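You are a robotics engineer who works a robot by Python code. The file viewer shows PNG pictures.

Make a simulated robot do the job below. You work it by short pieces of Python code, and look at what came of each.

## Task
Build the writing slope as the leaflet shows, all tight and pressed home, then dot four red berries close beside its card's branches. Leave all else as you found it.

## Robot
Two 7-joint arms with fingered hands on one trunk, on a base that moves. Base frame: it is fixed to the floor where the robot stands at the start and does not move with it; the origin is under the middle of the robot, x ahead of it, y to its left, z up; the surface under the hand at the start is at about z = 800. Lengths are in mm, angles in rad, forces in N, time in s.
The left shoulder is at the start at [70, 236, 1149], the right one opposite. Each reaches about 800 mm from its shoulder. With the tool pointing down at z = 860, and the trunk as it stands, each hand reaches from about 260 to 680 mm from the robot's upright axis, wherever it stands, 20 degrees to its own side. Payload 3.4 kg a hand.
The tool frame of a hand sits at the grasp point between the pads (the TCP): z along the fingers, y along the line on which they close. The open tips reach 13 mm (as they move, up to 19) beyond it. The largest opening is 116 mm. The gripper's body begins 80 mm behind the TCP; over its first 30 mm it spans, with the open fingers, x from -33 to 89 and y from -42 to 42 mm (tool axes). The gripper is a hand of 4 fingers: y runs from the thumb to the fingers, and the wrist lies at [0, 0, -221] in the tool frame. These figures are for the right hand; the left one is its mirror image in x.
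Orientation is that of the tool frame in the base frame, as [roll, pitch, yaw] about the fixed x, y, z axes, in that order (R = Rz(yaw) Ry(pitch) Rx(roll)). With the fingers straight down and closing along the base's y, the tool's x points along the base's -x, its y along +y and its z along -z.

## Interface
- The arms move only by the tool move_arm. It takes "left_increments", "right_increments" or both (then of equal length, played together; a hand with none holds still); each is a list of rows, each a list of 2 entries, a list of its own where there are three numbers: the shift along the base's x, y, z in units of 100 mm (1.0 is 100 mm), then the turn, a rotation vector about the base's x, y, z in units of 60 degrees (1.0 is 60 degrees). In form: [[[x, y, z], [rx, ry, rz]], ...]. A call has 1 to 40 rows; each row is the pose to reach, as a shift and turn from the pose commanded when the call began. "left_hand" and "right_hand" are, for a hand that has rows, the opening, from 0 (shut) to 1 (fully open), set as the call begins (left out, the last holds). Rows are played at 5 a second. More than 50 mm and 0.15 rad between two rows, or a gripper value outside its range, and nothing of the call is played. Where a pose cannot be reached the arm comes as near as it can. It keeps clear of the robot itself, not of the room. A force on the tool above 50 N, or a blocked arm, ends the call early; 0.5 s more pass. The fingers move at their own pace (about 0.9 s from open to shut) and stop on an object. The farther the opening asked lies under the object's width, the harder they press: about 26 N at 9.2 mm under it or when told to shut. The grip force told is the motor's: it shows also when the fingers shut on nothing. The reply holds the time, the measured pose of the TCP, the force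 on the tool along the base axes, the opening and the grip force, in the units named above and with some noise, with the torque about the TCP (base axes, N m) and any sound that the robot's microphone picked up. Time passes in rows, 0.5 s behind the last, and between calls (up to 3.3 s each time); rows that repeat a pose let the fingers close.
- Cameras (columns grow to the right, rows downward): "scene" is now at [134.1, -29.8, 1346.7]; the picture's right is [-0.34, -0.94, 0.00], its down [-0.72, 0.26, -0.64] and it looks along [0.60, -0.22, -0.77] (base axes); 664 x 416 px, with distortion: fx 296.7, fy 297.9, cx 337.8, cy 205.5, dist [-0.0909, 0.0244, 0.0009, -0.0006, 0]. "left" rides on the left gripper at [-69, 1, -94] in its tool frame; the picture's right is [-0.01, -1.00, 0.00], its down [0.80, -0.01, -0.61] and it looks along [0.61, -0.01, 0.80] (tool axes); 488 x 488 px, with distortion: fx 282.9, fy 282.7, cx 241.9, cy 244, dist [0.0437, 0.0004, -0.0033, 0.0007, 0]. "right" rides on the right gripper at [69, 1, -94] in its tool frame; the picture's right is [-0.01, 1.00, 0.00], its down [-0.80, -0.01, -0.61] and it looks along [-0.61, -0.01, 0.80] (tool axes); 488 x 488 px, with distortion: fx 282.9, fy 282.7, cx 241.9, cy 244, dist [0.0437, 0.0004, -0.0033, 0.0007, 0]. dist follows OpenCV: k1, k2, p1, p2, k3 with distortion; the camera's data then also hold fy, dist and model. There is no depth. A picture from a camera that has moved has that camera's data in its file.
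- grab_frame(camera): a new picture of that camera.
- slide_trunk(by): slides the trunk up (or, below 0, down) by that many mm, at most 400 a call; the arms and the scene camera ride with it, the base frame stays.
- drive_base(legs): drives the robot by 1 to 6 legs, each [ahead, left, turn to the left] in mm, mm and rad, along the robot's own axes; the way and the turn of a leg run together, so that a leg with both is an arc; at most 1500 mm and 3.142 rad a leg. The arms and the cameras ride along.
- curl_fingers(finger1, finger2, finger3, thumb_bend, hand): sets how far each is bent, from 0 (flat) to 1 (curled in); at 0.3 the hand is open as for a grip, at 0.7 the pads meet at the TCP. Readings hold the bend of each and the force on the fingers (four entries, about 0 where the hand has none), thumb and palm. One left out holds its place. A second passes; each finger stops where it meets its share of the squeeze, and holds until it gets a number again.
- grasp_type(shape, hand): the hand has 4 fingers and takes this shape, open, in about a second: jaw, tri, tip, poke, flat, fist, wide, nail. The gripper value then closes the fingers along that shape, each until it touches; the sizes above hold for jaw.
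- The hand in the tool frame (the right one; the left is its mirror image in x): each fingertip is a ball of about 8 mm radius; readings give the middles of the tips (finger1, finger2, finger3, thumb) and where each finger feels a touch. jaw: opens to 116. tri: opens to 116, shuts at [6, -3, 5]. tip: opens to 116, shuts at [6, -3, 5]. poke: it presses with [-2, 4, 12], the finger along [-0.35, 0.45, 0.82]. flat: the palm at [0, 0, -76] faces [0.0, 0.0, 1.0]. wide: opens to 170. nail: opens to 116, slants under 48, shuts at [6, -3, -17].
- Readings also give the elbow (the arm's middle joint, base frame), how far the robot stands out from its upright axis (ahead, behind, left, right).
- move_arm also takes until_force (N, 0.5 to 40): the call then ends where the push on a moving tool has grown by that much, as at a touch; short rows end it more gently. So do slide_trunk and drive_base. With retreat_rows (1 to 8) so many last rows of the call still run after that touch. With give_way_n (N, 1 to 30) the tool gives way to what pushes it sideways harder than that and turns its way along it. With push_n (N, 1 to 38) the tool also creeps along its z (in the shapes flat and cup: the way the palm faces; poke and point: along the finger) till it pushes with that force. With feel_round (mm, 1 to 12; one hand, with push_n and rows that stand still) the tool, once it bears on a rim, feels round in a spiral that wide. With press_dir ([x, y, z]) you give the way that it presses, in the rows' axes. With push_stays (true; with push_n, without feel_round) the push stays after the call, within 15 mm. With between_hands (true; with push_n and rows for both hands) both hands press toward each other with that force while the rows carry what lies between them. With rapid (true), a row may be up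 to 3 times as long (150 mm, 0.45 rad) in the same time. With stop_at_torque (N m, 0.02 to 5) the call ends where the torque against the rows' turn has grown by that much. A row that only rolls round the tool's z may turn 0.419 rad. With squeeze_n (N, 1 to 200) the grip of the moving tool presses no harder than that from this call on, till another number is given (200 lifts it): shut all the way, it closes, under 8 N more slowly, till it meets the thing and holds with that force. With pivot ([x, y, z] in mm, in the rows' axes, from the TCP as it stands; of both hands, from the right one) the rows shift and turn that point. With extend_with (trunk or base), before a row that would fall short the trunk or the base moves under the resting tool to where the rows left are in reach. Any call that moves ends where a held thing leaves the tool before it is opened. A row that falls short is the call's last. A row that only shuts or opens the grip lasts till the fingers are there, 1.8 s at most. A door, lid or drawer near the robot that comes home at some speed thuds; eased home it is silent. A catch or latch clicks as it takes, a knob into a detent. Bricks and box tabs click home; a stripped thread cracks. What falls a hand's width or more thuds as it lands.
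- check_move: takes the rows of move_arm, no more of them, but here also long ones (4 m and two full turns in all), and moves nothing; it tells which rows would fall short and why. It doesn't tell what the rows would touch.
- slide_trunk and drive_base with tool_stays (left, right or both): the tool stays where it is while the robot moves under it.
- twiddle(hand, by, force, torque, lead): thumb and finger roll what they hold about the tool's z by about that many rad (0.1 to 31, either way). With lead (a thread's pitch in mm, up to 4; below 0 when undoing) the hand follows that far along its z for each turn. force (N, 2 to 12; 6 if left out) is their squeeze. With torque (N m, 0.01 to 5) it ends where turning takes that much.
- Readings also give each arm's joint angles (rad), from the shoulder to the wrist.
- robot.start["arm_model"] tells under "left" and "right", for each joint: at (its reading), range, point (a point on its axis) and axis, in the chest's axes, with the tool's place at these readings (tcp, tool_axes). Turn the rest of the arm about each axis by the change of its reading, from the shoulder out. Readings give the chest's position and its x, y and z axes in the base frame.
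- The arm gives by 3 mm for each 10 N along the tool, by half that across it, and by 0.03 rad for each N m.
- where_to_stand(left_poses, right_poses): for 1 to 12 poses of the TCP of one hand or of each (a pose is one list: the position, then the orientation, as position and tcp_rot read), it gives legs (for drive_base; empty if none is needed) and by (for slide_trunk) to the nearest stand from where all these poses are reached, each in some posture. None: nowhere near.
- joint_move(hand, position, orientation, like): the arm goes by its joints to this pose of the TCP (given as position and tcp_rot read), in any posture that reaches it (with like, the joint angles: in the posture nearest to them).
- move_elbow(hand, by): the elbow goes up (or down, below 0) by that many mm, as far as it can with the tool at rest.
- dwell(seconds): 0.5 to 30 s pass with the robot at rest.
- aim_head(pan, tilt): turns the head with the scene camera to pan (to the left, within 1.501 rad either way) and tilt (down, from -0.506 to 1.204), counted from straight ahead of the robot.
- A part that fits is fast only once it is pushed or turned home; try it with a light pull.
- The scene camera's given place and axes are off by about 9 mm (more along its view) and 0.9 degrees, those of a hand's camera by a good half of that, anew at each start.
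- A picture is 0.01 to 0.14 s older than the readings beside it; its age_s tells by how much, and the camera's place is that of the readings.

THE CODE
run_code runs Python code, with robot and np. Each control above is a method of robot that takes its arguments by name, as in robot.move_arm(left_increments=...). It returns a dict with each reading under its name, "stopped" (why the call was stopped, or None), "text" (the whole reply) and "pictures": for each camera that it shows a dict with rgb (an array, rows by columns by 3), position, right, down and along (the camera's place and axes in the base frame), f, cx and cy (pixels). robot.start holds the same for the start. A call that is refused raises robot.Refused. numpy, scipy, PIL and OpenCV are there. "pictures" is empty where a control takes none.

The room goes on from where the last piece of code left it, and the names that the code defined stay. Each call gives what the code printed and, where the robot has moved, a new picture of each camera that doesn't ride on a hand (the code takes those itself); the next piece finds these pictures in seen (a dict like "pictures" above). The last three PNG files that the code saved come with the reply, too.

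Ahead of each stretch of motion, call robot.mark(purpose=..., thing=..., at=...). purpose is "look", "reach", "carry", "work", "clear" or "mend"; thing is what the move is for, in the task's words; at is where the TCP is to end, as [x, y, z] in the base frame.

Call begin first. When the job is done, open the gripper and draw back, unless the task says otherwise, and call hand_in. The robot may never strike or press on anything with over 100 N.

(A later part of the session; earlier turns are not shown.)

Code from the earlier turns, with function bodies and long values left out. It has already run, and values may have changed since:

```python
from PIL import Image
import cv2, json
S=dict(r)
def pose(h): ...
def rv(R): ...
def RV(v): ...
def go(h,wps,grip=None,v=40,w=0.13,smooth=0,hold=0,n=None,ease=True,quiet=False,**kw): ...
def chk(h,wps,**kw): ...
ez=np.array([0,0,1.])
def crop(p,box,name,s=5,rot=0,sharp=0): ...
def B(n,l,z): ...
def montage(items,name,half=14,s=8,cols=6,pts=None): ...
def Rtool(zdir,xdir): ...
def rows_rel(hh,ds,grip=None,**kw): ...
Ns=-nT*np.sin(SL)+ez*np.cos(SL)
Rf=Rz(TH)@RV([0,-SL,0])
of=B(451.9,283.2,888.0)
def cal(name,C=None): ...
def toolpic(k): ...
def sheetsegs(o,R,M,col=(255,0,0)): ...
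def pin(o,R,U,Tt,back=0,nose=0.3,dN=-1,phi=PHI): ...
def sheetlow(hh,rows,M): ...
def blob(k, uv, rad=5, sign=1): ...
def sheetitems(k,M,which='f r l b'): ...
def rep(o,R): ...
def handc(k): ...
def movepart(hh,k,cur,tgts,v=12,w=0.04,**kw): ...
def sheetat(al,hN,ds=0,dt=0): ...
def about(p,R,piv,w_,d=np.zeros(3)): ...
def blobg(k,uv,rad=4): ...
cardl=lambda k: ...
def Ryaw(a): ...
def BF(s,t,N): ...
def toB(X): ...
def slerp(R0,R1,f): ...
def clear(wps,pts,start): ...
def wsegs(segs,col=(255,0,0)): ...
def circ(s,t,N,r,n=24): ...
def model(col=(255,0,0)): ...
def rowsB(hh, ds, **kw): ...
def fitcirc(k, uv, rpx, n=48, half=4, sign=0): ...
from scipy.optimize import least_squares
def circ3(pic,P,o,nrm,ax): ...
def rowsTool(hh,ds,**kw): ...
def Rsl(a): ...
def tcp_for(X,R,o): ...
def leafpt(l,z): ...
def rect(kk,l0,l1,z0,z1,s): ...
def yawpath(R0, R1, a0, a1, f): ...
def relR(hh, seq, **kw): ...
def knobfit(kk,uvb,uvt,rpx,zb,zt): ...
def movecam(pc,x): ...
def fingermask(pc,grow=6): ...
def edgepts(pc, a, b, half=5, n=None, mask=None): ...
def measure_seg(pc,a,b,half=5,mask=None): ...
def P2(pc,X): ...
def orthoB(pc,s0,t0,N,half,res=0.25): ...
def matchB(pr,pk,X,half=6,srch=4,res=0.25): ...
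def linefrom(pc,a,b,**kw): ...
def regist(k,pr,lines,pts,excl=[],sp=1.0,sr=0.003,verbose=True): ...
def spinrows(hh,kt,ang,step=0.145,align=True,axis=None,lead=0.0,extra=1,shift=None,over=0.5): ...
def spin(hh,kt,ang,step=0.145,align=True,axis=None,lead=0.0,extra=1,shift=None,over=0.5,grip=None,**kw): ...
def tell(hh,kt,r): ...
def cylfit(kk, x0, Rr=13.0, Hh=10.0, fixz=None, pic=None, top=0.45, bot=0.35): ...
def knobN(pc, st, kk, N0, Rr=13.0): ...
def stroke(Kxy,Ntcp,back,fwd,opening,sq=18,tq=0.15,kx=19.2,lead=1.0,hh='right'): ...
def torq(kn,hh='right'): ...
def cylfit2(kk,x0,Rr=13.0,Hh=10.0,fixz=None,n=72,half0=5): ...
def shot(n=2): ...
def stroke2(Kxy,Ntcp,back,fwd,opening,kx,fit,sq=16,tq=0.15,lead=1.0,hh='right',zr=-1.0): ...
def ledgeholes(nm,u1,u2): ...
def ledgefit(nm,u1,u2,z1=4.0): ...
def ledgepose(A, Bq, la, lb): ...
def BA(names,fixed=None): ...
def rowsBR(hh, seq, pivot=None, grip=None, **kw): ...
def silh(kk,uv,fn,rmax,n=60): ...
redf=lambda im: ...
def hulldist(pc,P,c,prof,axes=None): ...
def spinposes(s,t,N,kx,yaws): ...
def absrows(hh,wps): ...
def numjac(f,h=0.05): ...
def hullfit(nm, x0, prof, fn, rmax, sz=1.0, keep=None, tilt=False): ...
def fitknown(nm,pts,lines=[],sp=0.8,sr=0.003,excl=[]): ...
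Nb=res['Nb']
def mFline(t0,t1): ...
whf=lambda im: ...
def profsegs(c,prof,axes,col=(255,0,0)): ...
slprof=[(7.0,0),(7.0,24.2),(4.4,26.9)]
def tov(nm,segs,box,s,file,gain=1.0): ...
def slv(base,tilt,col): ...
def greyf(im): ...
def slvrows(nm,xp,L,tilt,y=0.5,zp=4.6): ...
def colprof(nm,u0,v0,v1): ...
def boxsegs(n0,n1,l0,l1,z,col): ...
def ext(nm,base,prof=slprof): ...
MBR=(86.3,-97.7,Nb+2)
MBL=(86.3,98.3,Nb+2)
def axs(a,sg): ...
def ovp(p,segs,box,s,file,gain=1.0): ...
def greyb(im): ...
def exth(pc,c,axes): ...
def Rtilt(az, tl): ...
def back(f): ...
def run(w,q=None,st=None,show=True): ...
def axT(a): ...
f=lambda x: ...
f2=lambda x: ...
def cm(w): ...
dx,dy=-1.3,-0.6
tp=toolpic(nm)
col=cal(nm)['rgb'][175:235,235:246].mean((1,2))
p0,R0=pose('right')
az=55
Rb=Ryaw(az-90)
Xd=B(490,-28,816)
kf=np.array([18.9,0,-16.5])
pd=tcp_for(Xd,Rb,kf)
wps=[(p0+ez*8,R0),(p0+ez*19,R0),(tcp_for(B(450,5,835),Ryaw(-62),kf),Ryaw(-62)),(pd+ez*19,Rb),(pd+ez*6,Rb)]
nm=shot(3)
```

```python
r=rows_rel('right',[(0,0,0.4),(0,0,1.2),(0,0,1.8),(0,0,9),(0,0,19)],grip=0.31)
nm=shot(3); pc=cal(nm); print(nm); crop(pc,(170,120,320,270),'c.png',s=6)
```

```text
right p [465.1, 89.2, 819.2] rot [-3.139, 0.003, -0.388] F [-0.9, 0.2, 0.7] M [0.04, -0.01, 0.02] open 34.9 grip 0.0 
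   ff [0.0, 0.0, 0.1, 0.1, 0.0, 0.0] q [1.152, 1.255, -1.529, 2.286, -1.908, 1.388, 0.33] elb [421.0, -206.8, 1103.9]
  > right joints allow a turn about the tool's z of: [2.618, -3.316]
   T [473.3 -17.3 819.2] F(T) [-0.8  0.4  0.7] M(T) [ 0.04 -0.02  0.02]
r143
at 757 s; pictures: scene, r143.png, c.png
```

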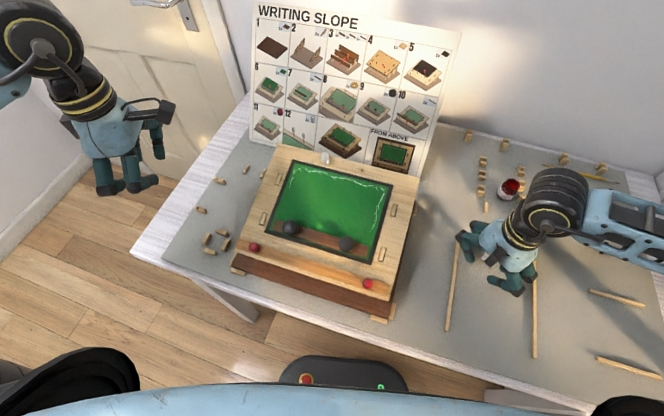

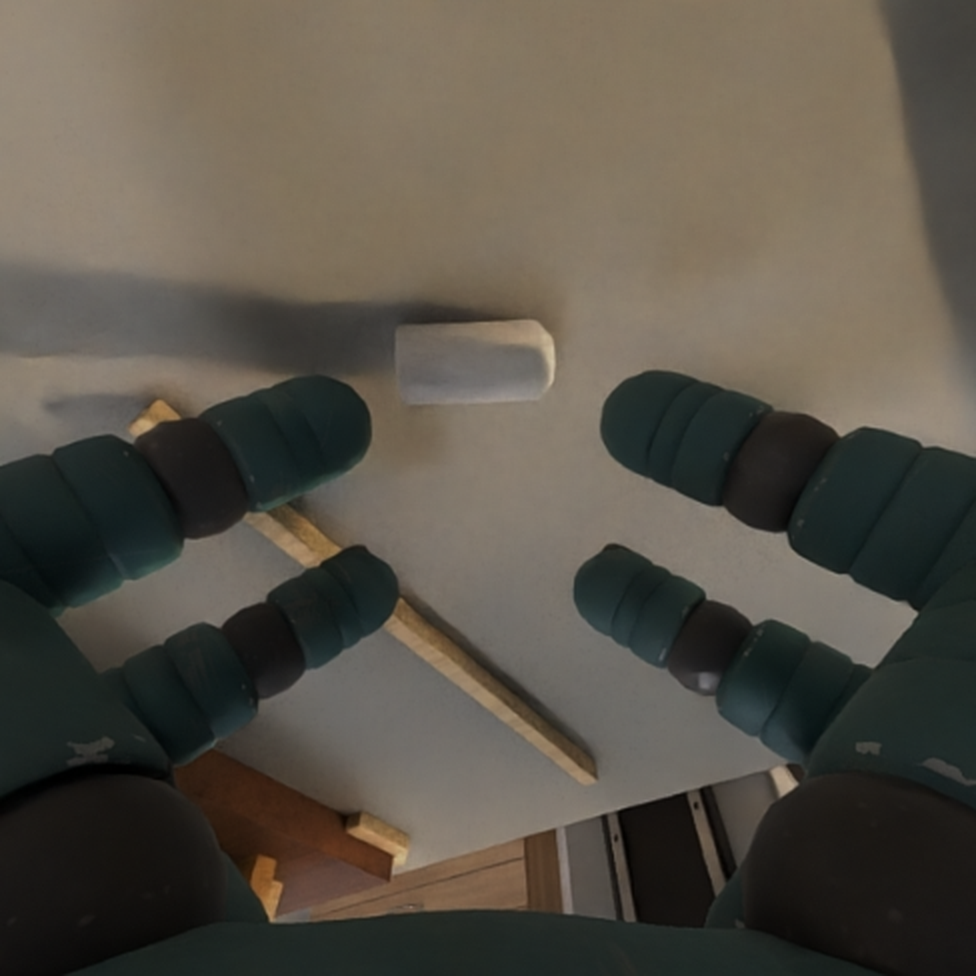

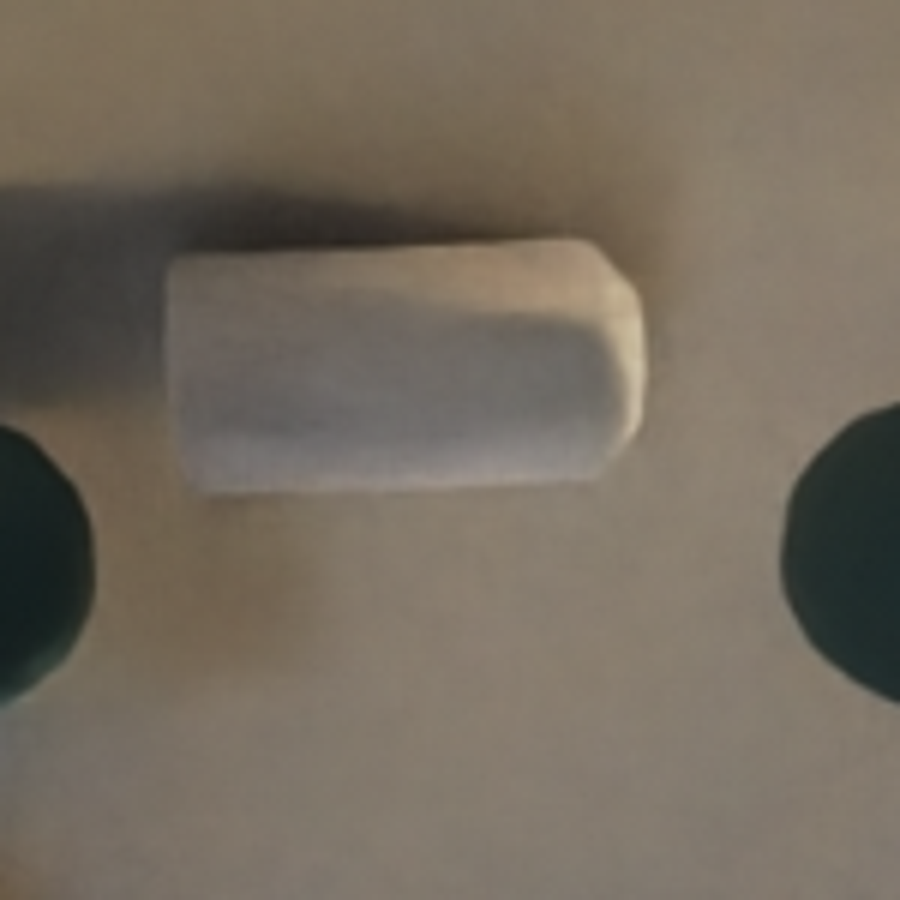

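```python
P=np.array([(202,162.2),(230,161.2),(264,159.8),(205,202),(235,201),(267,199.8),(197.4,172),(198,186),(277.5,180),(273,165),(274,194.5)])
f=lambda x:hulldist(pc,P,B(x[0],x[1],816),slprof,axT(x[2]*0.01))
s_=least_squares(f,[497,-17,96],loss='soft_l1',f_scale=0.3,jac=numjac(f)); xs=s_.x; print(xs.round(2),np.degrees(xs[2]*0.01),s_.fun.round(1))
azs=np.degrees(xs[2]*0.01); Rg=Ryaw(azs-180)
kb=np.array([-18.7-18.0,0,-16.0])   # where the open end's centre is to lie in the tool
pg=tcp_for(B(xs[0],xs[1],816),Rg,kb); p0,R0=pose('right')
wps=[(p0+ez*3,slerp(R0,Rg,0.1)),((p0+pg)/2+ez*13,slerp(R0,Rg,0.55)),(pg+ez*20,Rg)]
r=chk('right',wps+[(pg,Rg)],v=20,w=0.14)
if 'every row' in r['text']:
    r=go('right',wps,v=20,w=0.14,grip=0.16,hold=2)
    nm=shot(4); print(nm); crop(cal(nm),(180,200,310,330),'c.png',s=7)
```

```text
[498.91 -16.06  98.84] 56.63216050146026 [ 0.1  0.1 -0.   0.1  0.1  0.2 -0.1 -0.1 -0.5  0.4 -0.1]
13 rows: every row is in reach
right fingertips at the last pose, as now bent (base frame): [[447.0, 52.0, 815.0], [461.0, 88.0, 816.0], [508.0, 70.0, 816.0], [495.0, 35.0, 816.0]]
right p [477.6, 60.7, 820.2] rot [-3.141, -0.003, -1.924] F [0.4, -0.1, 0.3] M [-0.01, 0.0, 0.0] open 18.3 grip 0.0 
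   ff [0.1, 0.1, 0.0, 0.0, 0.0, 0.0] q [1.04, 1.349, -1.412, 2.281, -1.895, 1.375, 1.761] elb [404.5, -227.9, 1108.2]
  > left_mean force: [-0.26, 0.41, 0.11]
  > right_mean force: [-0.19, -0.23, -0.38]
  > right joints allow a turn about the tool's z of: [1.222, -4.712]
r144
at 760 s; pictures: scene, r144.png, c.png
```

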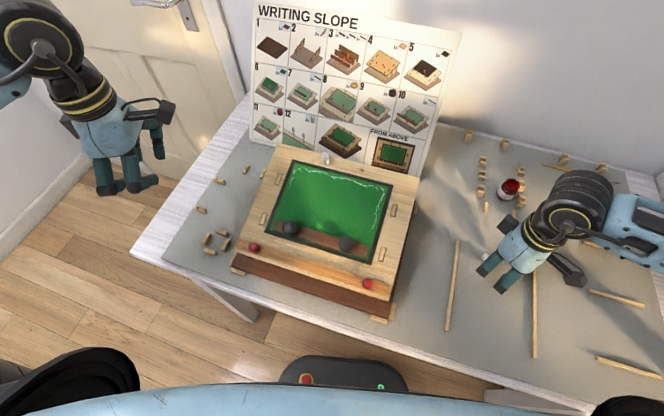

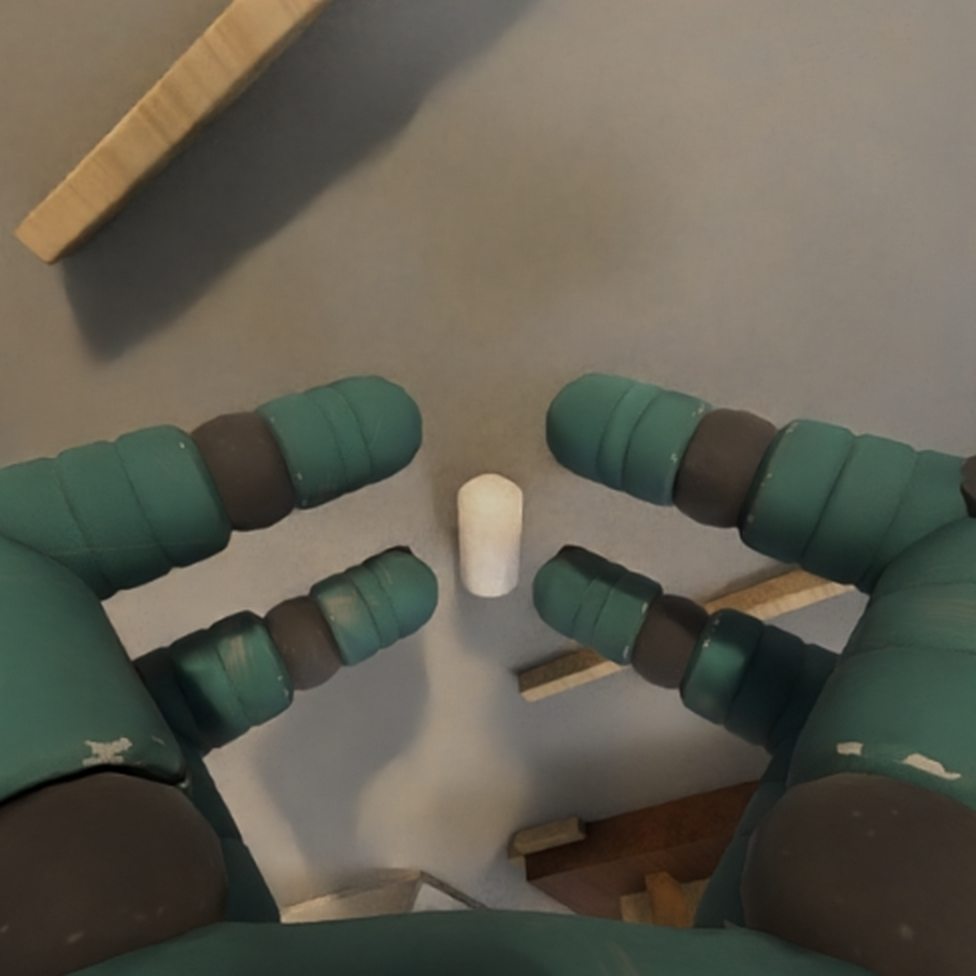

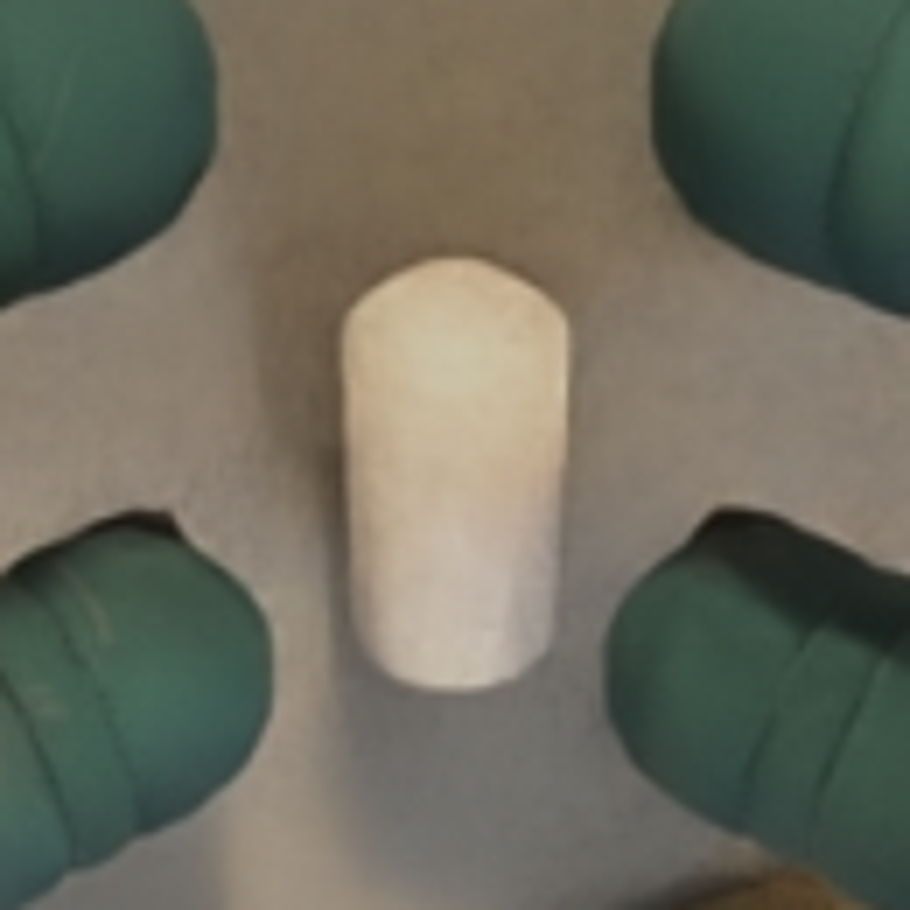

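```python
def lyingfit(nm,z,u0,fn=whf,rmax=38,x0=(-37,0)):
    tp=toolpic(nm); P=silh(nm,u0,fn,rmax,n=72)
    def ax_(a): e3=np.array([np.cos(a),np.sin(a),0]); return (ez,np.cross(e3,ez),e3)
    f=lambda x:hulldist(tp,P,np.array([x[0],x[1],z]),slprof,ax_(x[2]*0.01))
    s_=least_squares(f,[x0[0],x0[1],0],loss='soft_l1',f_scale=0.3,jac=numjac(f)); return s_.x.round(2),np.median(abs(s_.fun)).round(2)
x,e=lyingfit(nm,820.2-816,(245,267)); print(x,e)
dx=x[0]-(-36.7); dy=x[1]+18*x[2]*0.01-0.2; print(dx,dy)
r=rowsTool('right',[(dx,dy,5),(dx,dy,10),(dx,dy,14),(dx,dy,17),(dx,dy,18.5)],until_force=2)
r=rowsTool('right',[(0,0,0)]*6,push_n=4)
print([l for l in r['text'].split('\n') if 'right_touch' in l],S['right_fingertips'])
nm=shot(4); print(nm); crop(cal(nm),(180,230,310,360),'c.png',s=7)
print(lyingfit(nm,-16.0,(244,302)))
```

```text
[-36.39   1.14  -0.8 ] 0.32
0.3100000000000023 0.7959999999999998
right p [477.1, 60.5, 801.3] rot [3.14, -0.001, -1.92] F [0.5, -0.5, 0.1] M [0.01, 0.0, -0.02] open 18.3 grip 0.0 
   ff [0.0, 0.0, 0.0, 0.0, 0.0, 0.0] q [1.005, 1.333, -1.436, 2.257, -1.943, 1.337, 1.761] elb [402.9, -222.4, 1101.0]
  > right joints allow a turn about the tool's z of: [1.222, -4.712]
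   T [478.5 -47.9 801.3] F(T) [ 0.4 -0.6  0.1] M(T) [ 0.01 -0.   -0.02]
right p [476.9, 60.6, 800.8] rot [3.141, -0.001, -1.922] F [1.1, -0.4, 3.2] M [-0.05, 0.01, -0.05] open 19.1 grip 0.0 
   ff [1.3, 0.2, 1.2, 0.1, 1.2, 0.0] q [1.002, 1.333, -1.435, 2.255, -1.944, 1.335, 1.763] elb [403.3, -226.1, 1103.8]
  > left_mean force: [-0.08, -0.07, 0.02]
  > right_mean force: [0.19, -0.09, 3.36]
  > right_touch: [[18.4, 14.9, -7.5], -, [-18.8, -14.7, -8.5], [19.9, -15.2, -7.7]]
  > right joints allow a turn about the tool's z of: [1.222, -4.712]
   T [478.4 -47.8 800.8] F(T) [ 1.  -0.6  3.2] M(T) [-0.05  0.02 -0.05]
['right_touch: [[18.4, 14.9, -7.5], -, [-18.8, -14.7, -8.5], [19.9, -15.2, -7.7]]'] [[18.9, 16.4, -17.9], [-19.3, 16.5, -18.2], [-18.8, -17.6, -18.3], [18.6, -17.0, -17.3]]
r145
(array([-36.83,   0.11,   0.2 ]), np.float64(0.16))
at 763 s; pictures: scene, r145.png, c.png
```

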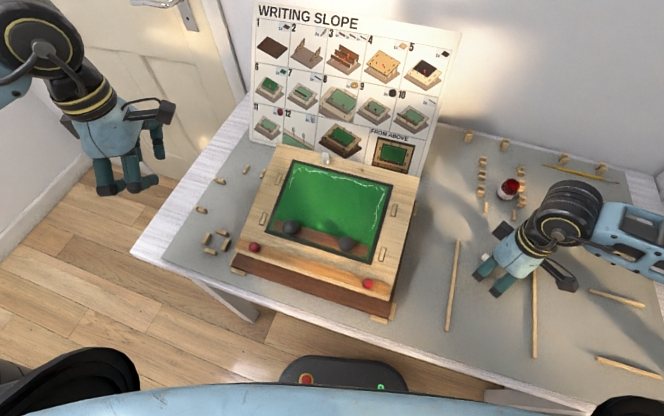

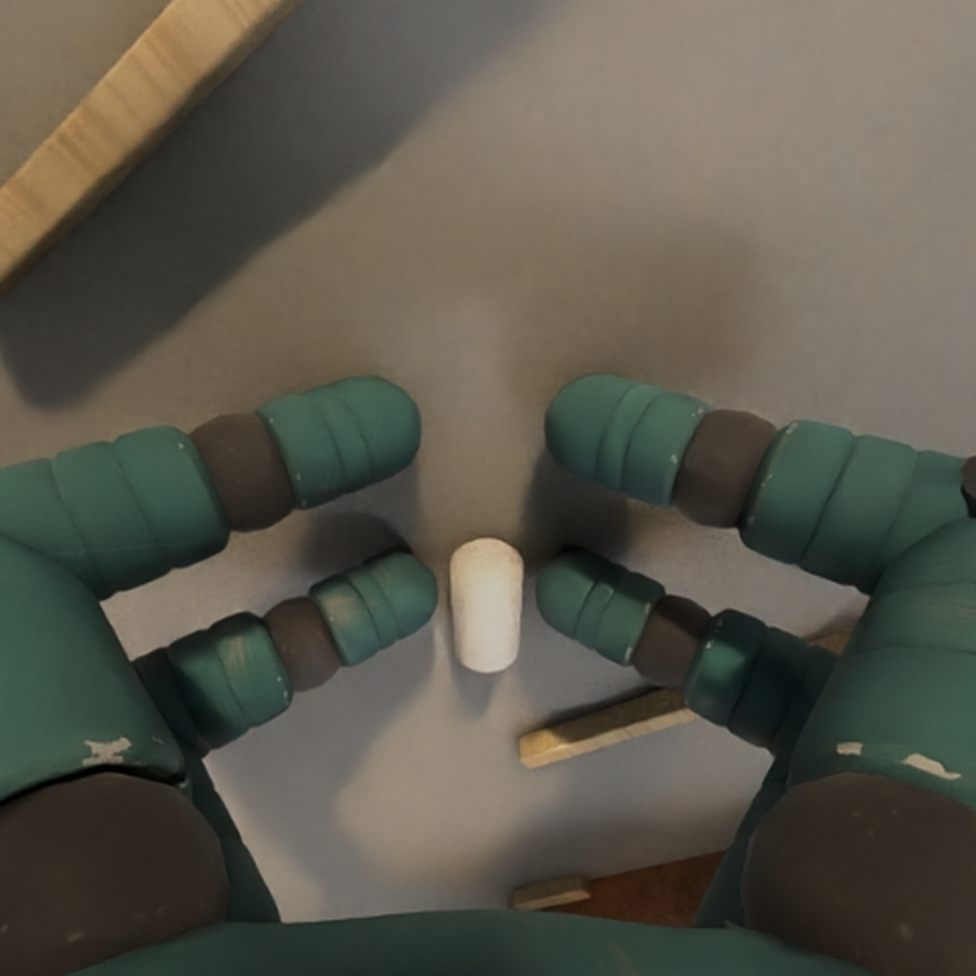

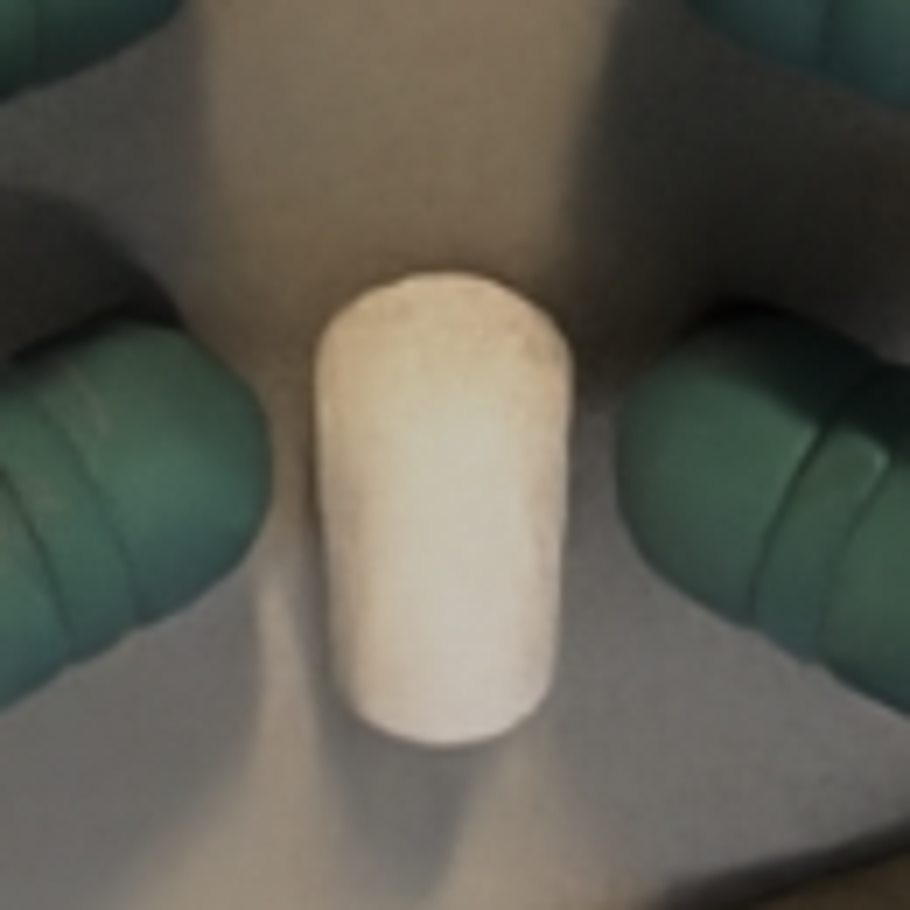

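```python
r=rowsTool('right',[(0,0,0)]*5,grip=0.12,push_n=7)
print([l for l in r['text'].split('\n') if 'right_touch' in l],S['right_fingertips'])
nm=shot(3); print(nm,lyingfit(nm,-16.0,(244,302)))
r=rowsTool('right',[(0,0,0)]*5,grip=0.0,squeeze_n=6,push_n=7)
print([l for l in r['text'].split('\n') if 'right_touch' in l],S['right_fingertips'])
nm0=shot(3)
r=rowsTool('right',[(0,0,-2.5),(0,0,-6),(0,0,-10),(0,0,-10)])
print([l for l in r['text'].split('\n') if 'right_touch' in l],S['right_fingertips'])
nm=shot(4); print(nm0,nm); crop(cal(nm),(180,230,310,360),'c.png',s=7)
for k in ('r145','r146',nm0,nm): print(k,colprof(k,243,266,274),'\n   ',colprof(k,243,332,341))
```

```text
STOPPED: stopped in row 2 (right hand): the held thing left the tool; the commanded pose is now the measured one
right p [477.0, 61.6, 799.1] rot [3.14, -0.001, -1.92] F [-0.4, 0.3, 0.0] M [0.01, -0.05, -0.01] open 13.0 grip 5.1 
   ff [0.0, 2.9, 2.6, 0.0, 0.1, 0.1] q [0.998, 1.332, -1.436, 2.253, -1.946, 1.332, 1.761] elb [401.6, -225.2, 1105.7]
  > left_mean force: [-0.17, 0.48, 0.99]
  > right_mean force: [0.95, -0.2, 0.88]
  > right_touch: [-, [-19.7, 7.4, -18.4], [-18.4, -7.3, -19.2], -]
  > right joints allow a turn about the tool's z of: [1.222, -4.712]
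  > stopped in row 2 (right hand): the held thing left the tool; the commanded pose is now the measured one
   T [478.7 -46.9 799.1] F(T) [-0.3  0.4  0. ] M(T) [-0.   -0.05 -0.01]
['right_touch: [-, [-19.7, 7.4, -18.4], [-18.4, -7.3, -19.2], -]'] [[19.4, 11.2, -21.0], [-18.7, 13.2, -18.4], [-18.7, -13.4, -19.0], [18.6, -13.5, -19.6]]
r146 (array([-38.67,  -0.03,  -0.66]), np.float64(1.09))
right p [477.4, 61.7, 799.4] rot [3.141, 0.001, -1.92] F [0.4, -1.8, 6.3] M [0.02, 0.01, 0.01] open 3.1 grip 6.1 
   ff [0.1, 6.2, 6.1, 0.1, 0.0, 0.1] q [0.998, 1.332, -1.436, 2.251, -1.948, 1.33, 1.759] elb [401.6, -225.2, 1105.7]
  > left_mean force: [0.25, 0.12, 0.06]
  > right_mean force: [0.46, -0.23, 5.43]
  > right_touch: [-, [-19.2, 7.4, -15.5], [-19.4, -8.3, -15.8], -]
  > right joints allow a turn about the tool's z of: [1.222, -4.712]
   T [479.1 -46.8 799.4] F(T) [-0.  -1.8  6.3] M(T) [0.02 0.01 0.01]
['right_touch: [-, [-19.2, 7.4, -15.5], [-19.4, -8.3, -15.8], -]'] [[18.9, 5.6, -18.3], [-18.7, 13.2, -18.4], [-18.7, -13.4, -19.0], [18.1, -6.9, -19.1]]
STOPPED: stopped in row 4 (right hand): the held thing left the tool; the commanded pose is now the measured one
right p [476.8, 60.4, 802.1] rot [3.14, -0.001, -1.92] F [0.2, 0.0, 0.1] M [0.01, 0.03, 0.0] open 2.7 grip 5.8 
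   ff [0.0, 4.5, 4.3, 0.0, 0.0, 0.0] q [1.0, 1.335, -1.429, 2.257, -1.941, 1.339, 1.761] elb [404.6, -224.2, 1105.1]
  > right_touch: [-, [-19.1, 6.6, -18.3], [-18.9, -7.5, -18.3], -]
  > right joints allow a turn about the tool's z of: [1.222, -4.712]
  > stopped in row 4 (right hand): the held thing left the tool; the commanded pose is now the measured one
   T [478.2 -48.  802.1] F(T) [ 0.2 -0.   0.1] M(T) [0.02 0.03 0.  ]
['right_touch: [-, [-19.1, 6.6, -18.3], [-18.9, -7.5, -18.3], -]'] [[18.9, 5.6, -18.3], [-18.4, 11.5, -18.3], [-19.1, -12.8, -18.2], [19.2, -6.9, -18.5]]
r147 r148
r145 [(266, (100, 84, 64)), (267, (93, 76, 56)), (268, (96, 78, 56)), (269, (161, 141, 114)), (270, (194, 173, 143)), (271, (194, 173, 141)), (272, (193, 173, 141)), (273, (193, 173, 140))] 
    [(332, (194, 184, 172)), (333, (195, 185, 173)), (334, (195, 185, 174)), (335, (187, 177, 167)), (336, (138, 129, 121)), (337, (107, 100, 94)), (338, (108, 104, 99)), (339, (109, 105, 101)), (340, (108, 104, 100))]
r146 [(266, (52, 46, 38)), (267, (49, 43, 35)), (268, (43, 38, 31)), (269, (39, 34, 27)), (270, (36, 30, 22)), (271, (42, 34, 25)), (272, (80, 69, 54)), (273, (119, 104, 85))] 
    [(332, (187, 176, 164)), (333, (187, 177, 165)), (334, (187, 178, 165)), (335, (187, 178, 166)), (336, (187, 177, 165)), (337, (186, 177, 164)), (338, (187, 178, 166)), (339, (167, 159, 148)), (340, (119, 112, 103))]
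r147 [(266, (21, 21, 20)), (267, (20, 19, 18)), (268, (17, 17, 15)), (269, (15, 14, 12)), (270, (15, 14, 11)), (271, (22, 21, 17)), (272, (33, 30, 26)), (273, (38, 34, 29))] 
    [(332, (194, 184, 171)), (333, (194, 185, 172)), (334, (194, 185, 172)), (335, (195, 185, 172)), (336, (194, 184, 171)), (337, (193, 183, 171)), (338, (169, 160, 150)), (339, (125, 118, 110)), (340, (115, 110, 104))]
r148 [(266, (20, 19, 17)), (267, (19, 18, 16)), (268, (18, 17, 14)), (269, (15, 15, 12)), (270, (20, 19, 16)), (271, (34, 32, 28)), (272, (39, 37, 31)), (273, (42, 39, 33))] 
    [(332, (190, 180, 167)), (333, (191, 181, 168)), (334, (190, 180, 168)), (335, (190, 180, 167)), (336, (191, 181, 169)), (337, (181, 172, 161)), (338, (131, 124, 115)), (339, (113, 108, 102)), (340, (110, 107, 102))]
at 767 s; pictures: scene, r147.png, r148.png, c.png
```

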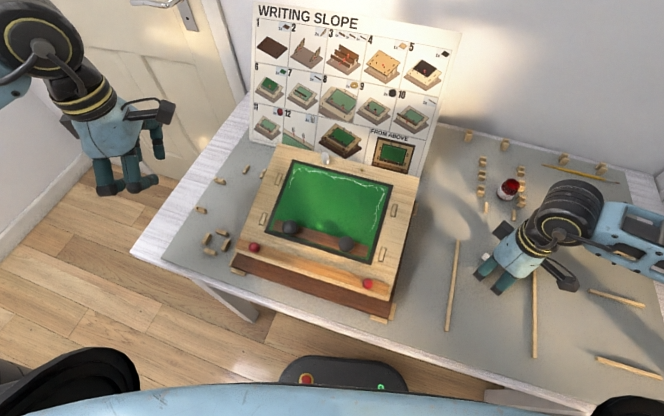

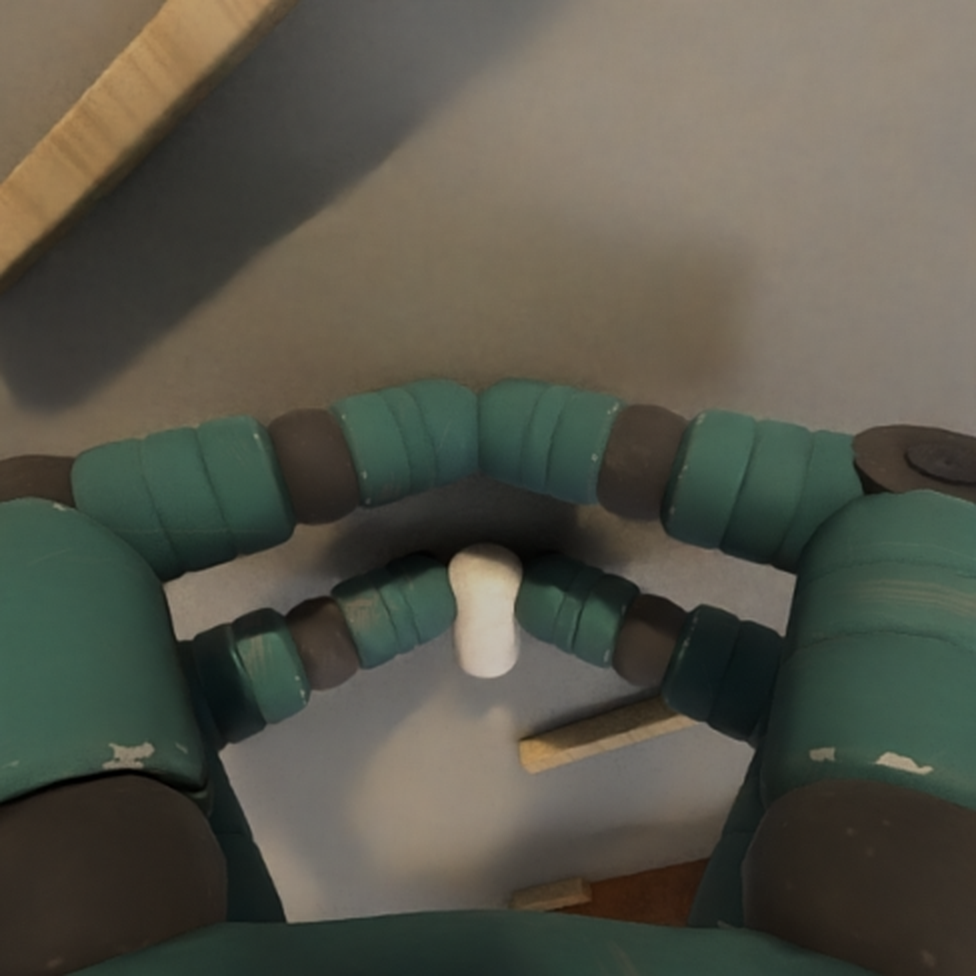

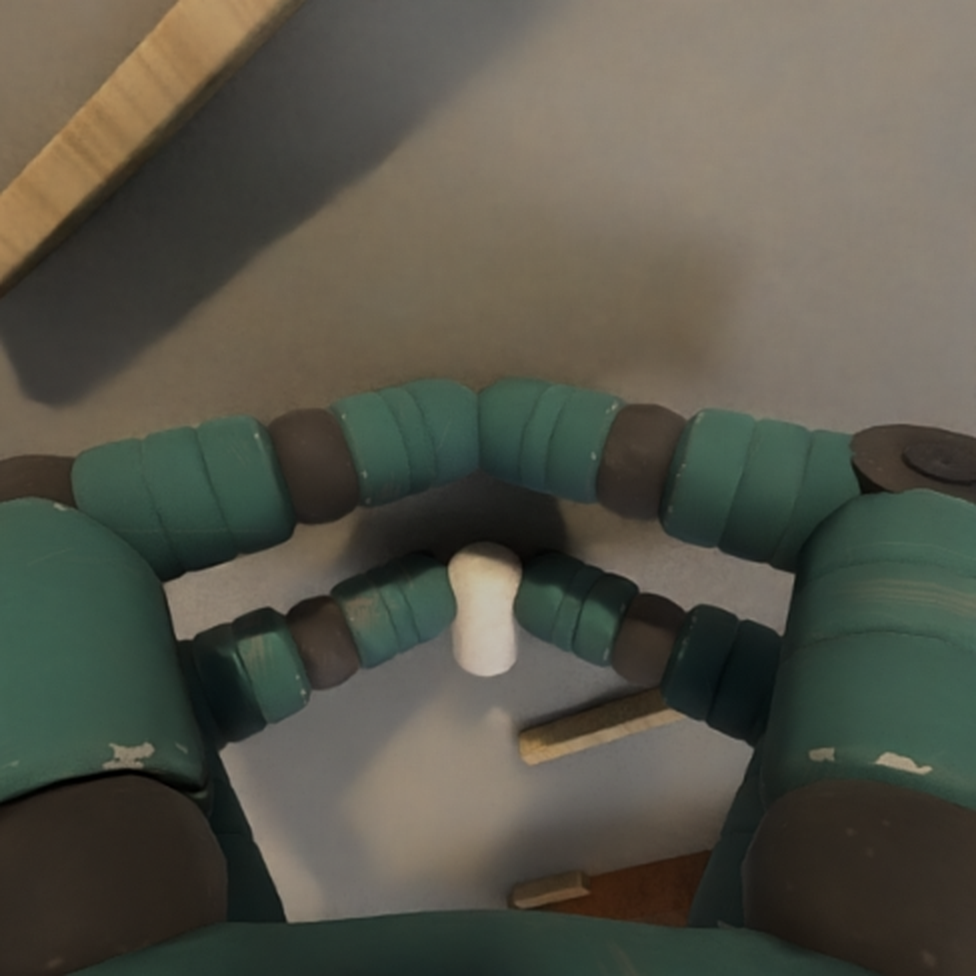

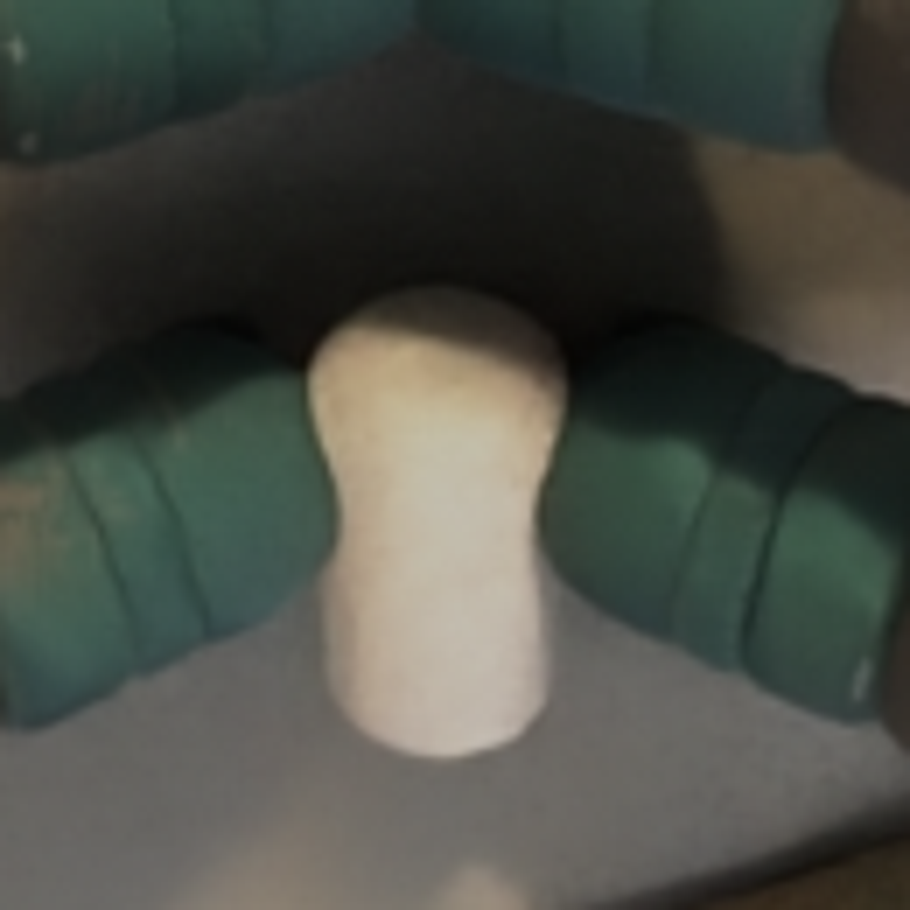

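```python
ks=np.array([-36.8,-0.3,-17.0])
Rh=Rtool(Rf[:,1],Ns)@RV(np.array([0,np.radians(-1.5),0])); print((Rf.T@Rh[:,2]).round(3))
p0,R0=pose('right'); print(np.degrees(np.linalg.norm(rv(Rh@R0.T))))
X0=p0+R0@ks; Xh=BF(99.4,-34.8,Nb+7+22)
Xp=[X0+ez*12,X0+ez*45,B(510,10,900),B(525,70,945),B(535,140,965),B(538,205,962),Xh+Ns*6,Xh]
fs=[0,0.03,0.2,0.45,0.7,0.92,1,1]
wps=[(tcp_for(X,slerp(R0,Rh,f_),ks),slerp(R0,Rh,f_)) for X,f_ in zip(Xp,fs)]
run(wps)
HP=[np.array([x,y,z]) for x in (-33,33) for y in (-50,50) for z in (-10,-50,-123)]+[np.array([89,0,-95]),ks+np.array([0,0,7]),ks-np.array([0,0,7])]
print(clear(wps,HP,(p0,R0)))
r=chk('right',wps,v=25,w=0.12,smooth=1)
```

```text
[-0.     1.    -0.026]
146.357713523733
   [ 1.02  1.34 -1.41  2.27 -1.91  1.37  1.75] [0.01 0.25] [ 340. -310. 1107.] wrist [ 479.  -48. 1035.]
   [ 1.07  1.37 -1.35  2.28 -1.76  1.44  1.76] [0.01 0.23] [ 338. -313. 1116.] wrist [ 487.  -52. 1068.]
   [ 1.17  1.27 -1.31  2.08 -1.36  1.5   1.93] [0.01 0.26] [ 361. -298. 1115.] wrist [ 542.  -54. 1094.]
   [ 1.26  1.15 -1.36  1.86 -0.9   1.4   2.25] [0.01 0.47] [ 388. -277. 1114.] wrist [ 592.  -51. 1099.]
   [ 1.28  1.09 -1.48  1.83 -0.52  1.03  2.49] [0.01 0.51] [ 399. -266. 1109.] wrist [ 591.  -34. 1063.]
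   [ 1.26  1.03 -1.64  1.92 -0.03  0.55  2.42] [0.02 0.5 ] [ 408. -253. 1098.] wrist [ 549.    5. 1015.]
   [ 1.13  0.91 -1.57  1.92  0.23  0.35  2.24] [0.01 0.59] [ 418. -228. 1069.] wrist [528.  45. 990.]
   [ 1.14  0.9  -1.59  1.9   0.27  0.36  2.2 ] [0.01 0.61] [ 420. -227. 1069.] wrist [529.  45. 984.]
[None, None, None, None, None, None, None, None, None, None, None, None, None, None, None, None, None, None, None, None, None, None, None, None, None, None, None, None, None, None, None, None, None, None, None, 71, 72, 127, 130, 51, 51, 51, 35, 37, 39, 41, 43, 46, 46, 45, 44, 43, 42, 40, 38, 37, 37, 36, 35, 34, 33, 32, 32, 31]
24 rows: every row is in reach
right fingertips at the last pose, as now bent (base frame): [[461.0, 362.0, 999.0], [478.0, 365.0, 964.0], [454.0, 359.0, 957.0], [450.0, 359.0, 996.0]]
at 767 s; pictures: scene
```

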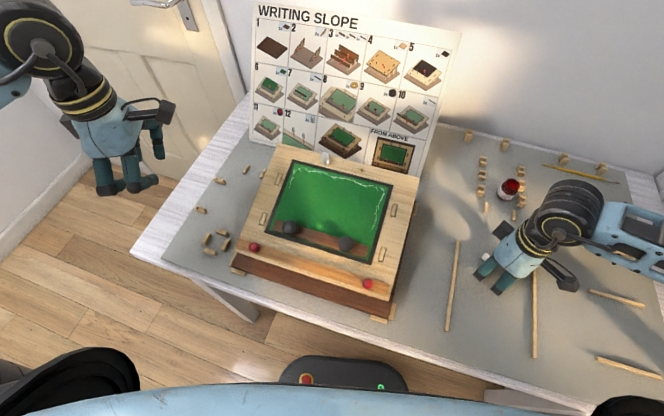

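```python
robot.mark(purpose='carry',thing='second white sleeve onto the right back pin',at=[float(v) for v in tcp_for(BF(99.4,-34.8,Nb),Rh,ks)])
r=go('right',wps,v=22,w=0.11,smooth=1,hold=2)
nm=shot(5); print(nm); crop(cal(nm),(180,250,310,380),'c.png',s=7)
print(colprof(nm,243,266,274),'\n   ',colprof(nm,243,332,341))
```

```text
right p [457.6, 379.1, 978.4] rot [1.665, -1.31, -3.013] F [-0.4, -0.1, 1.1] M [0.03, 0.04, 0.01] open 2.4 grip 6.3 
   ff [0.0, 3.6, 3.5, 0.1, 0.0, 0.1] q [0.831, 0.873, -1.232, 1.911, -0.36, 0.363, 2.709] elb [437.7, -133.2, 1023.6]
  > left_mean force: [-0.13, -0.06, 0.14]
  > right_mean force: [0.52, 0.57, 0.11]
  > right_touch: [-, [-19.4, 5.7, -16.6], [-19.4, -6.4, -17.2], -]
  > right joints allow a turn about the tool's z of: [1.396, -6.283]
r149
[(266, (148, 140, 131)), (267, (167, 160, 154)), (268, (168, 162, 157)), (269, (168, 162, 159)), (270, (168, 163, 159)), (271, (169, 164, 161)), (272, (168, 164, 160)), (273, (166, 161, 159))] 
    [(332, (145, 130, 109)), (333, (168, 149, 123)), (334, (164, 143, 115)), (335, (164, 141, 113)), (336, (163, 139, 111)), (337, (162, 138, 110)), (338, (162, 138, 110)), (339, (161, 139, 110)), (340, (161, 139, 110))]
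at 773 s; pictures: scene, r149.png, c.png
```

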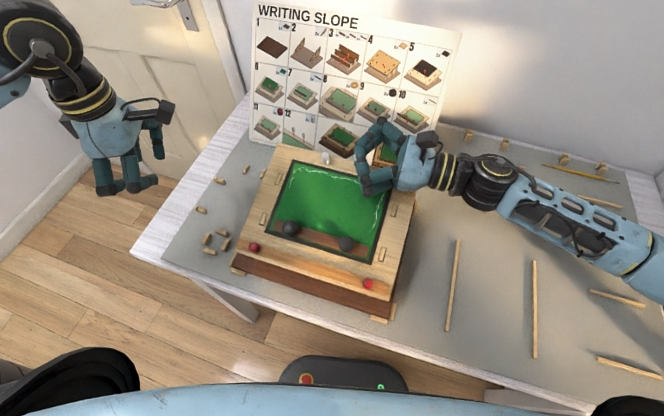

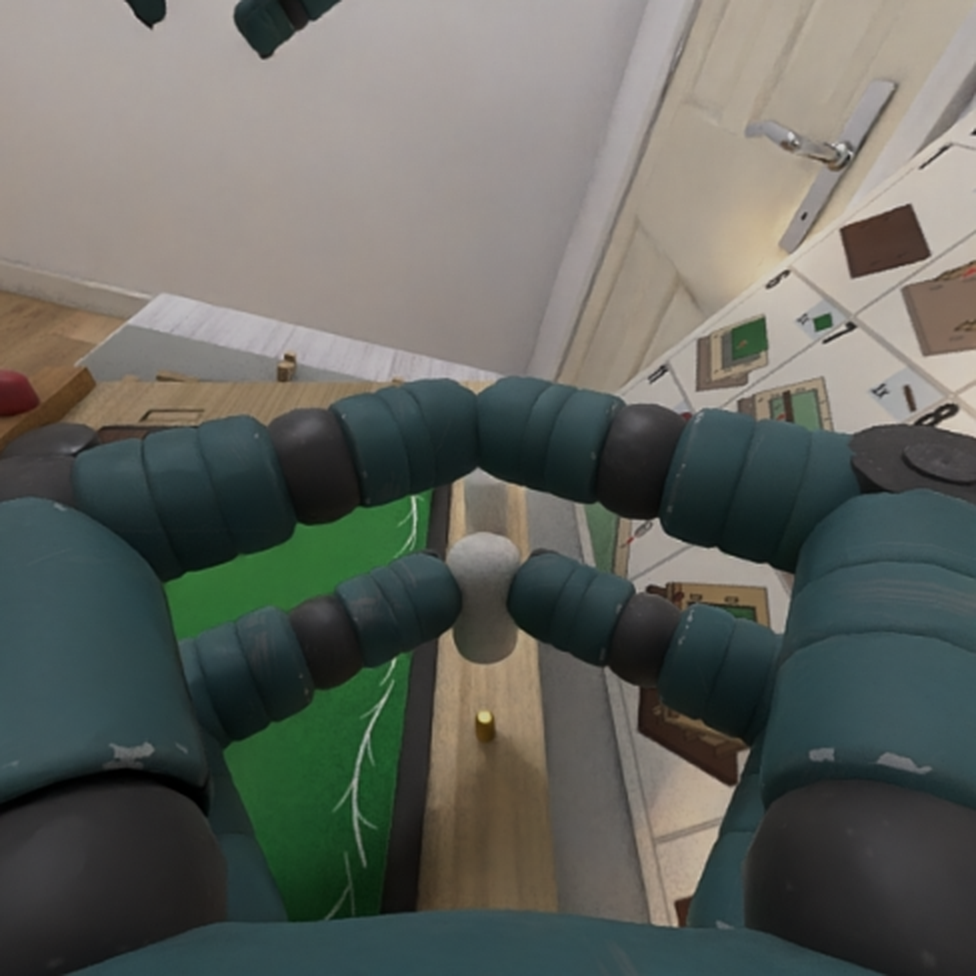

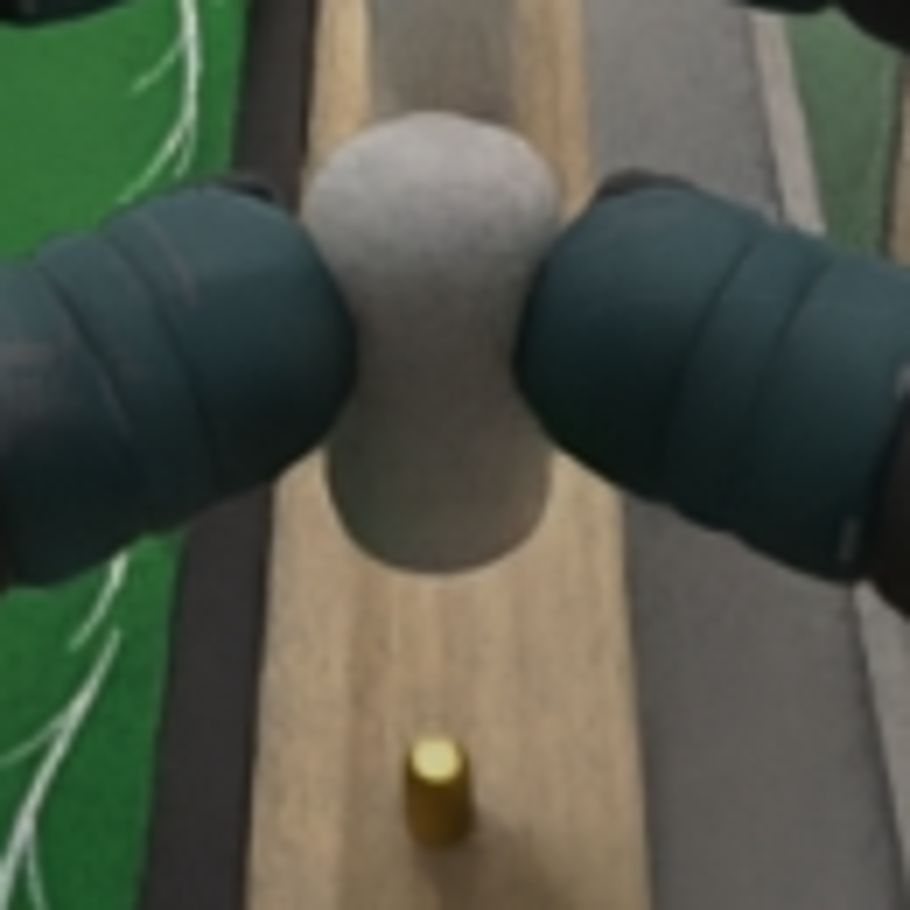

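```python
pr9,_,_=fitknown('r129',[((252.3,163.2),MBR),((248.3,399.8),MBL)],sp=1.5)
pr8,_,_=fitknown('r128',[((250.9,126.2),MBR),((248.4,353.3),MBL)],sp=1.5)
pc=cal('r149')
def orthoR(pc,s0,s1,t0,t1,N,res=0.2):
    gs=np.arange(s1,s0-1e-6,-res); gt=np.arange(t1,t0-1e-6,-res); S_,T_=np.meshgrid(gs,gt,indexing='ij')
    X=of+S_[...,None]*Rf[:,0]+T_[...,None]*Rf[:,1]+N*Rf[:,2]
    uv=P2(pc,X.reshape(-1,3)).reshape(len(gs),len(gt),2).astype('float32')
    return cv2.remap(pc['rgb'].astype('float32'),uv[...,0],uv[...,1],cv2.INTER_CUBIC)
ims=[orthoR(p_,60,105,-90,60,Nb+3,0.125) for p_ in (pr8,pr9,pc)]
im=np.vstack(ims).clip(0,255).astype('uint8').copy()
for t_ in range(-80,60,20): cv2.line(im,(int((60-t_)*8),0),(int((60-t_)*8),im.shape[0]),(255,0,255),1); cv2.putText(im,str(t_),(int((60-t_)*8)+2,12),0,0.45,(255,255,0),1)
Image.fromarray(im).save('o.png')
montage([('r149',(242.2,358.3),'tip'),('r149',(242.6,368),'foot'),('r149',(242,325),'base'),('r149',(241.5,275),'dome')],'m.png',half=20,s=9,cols=4)
```

```text
r129 moved [0.4 0.5 0.6] [ 0.001  0.    -0.   ] res [ 0.  0. -0.  0.] []
r128 moved [-0.5  1.4  0.7] [0.001 0.    0.004] res [-0.   0.   0.1  0. ] []
at 773 s; pictures: o.png, m.png
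```

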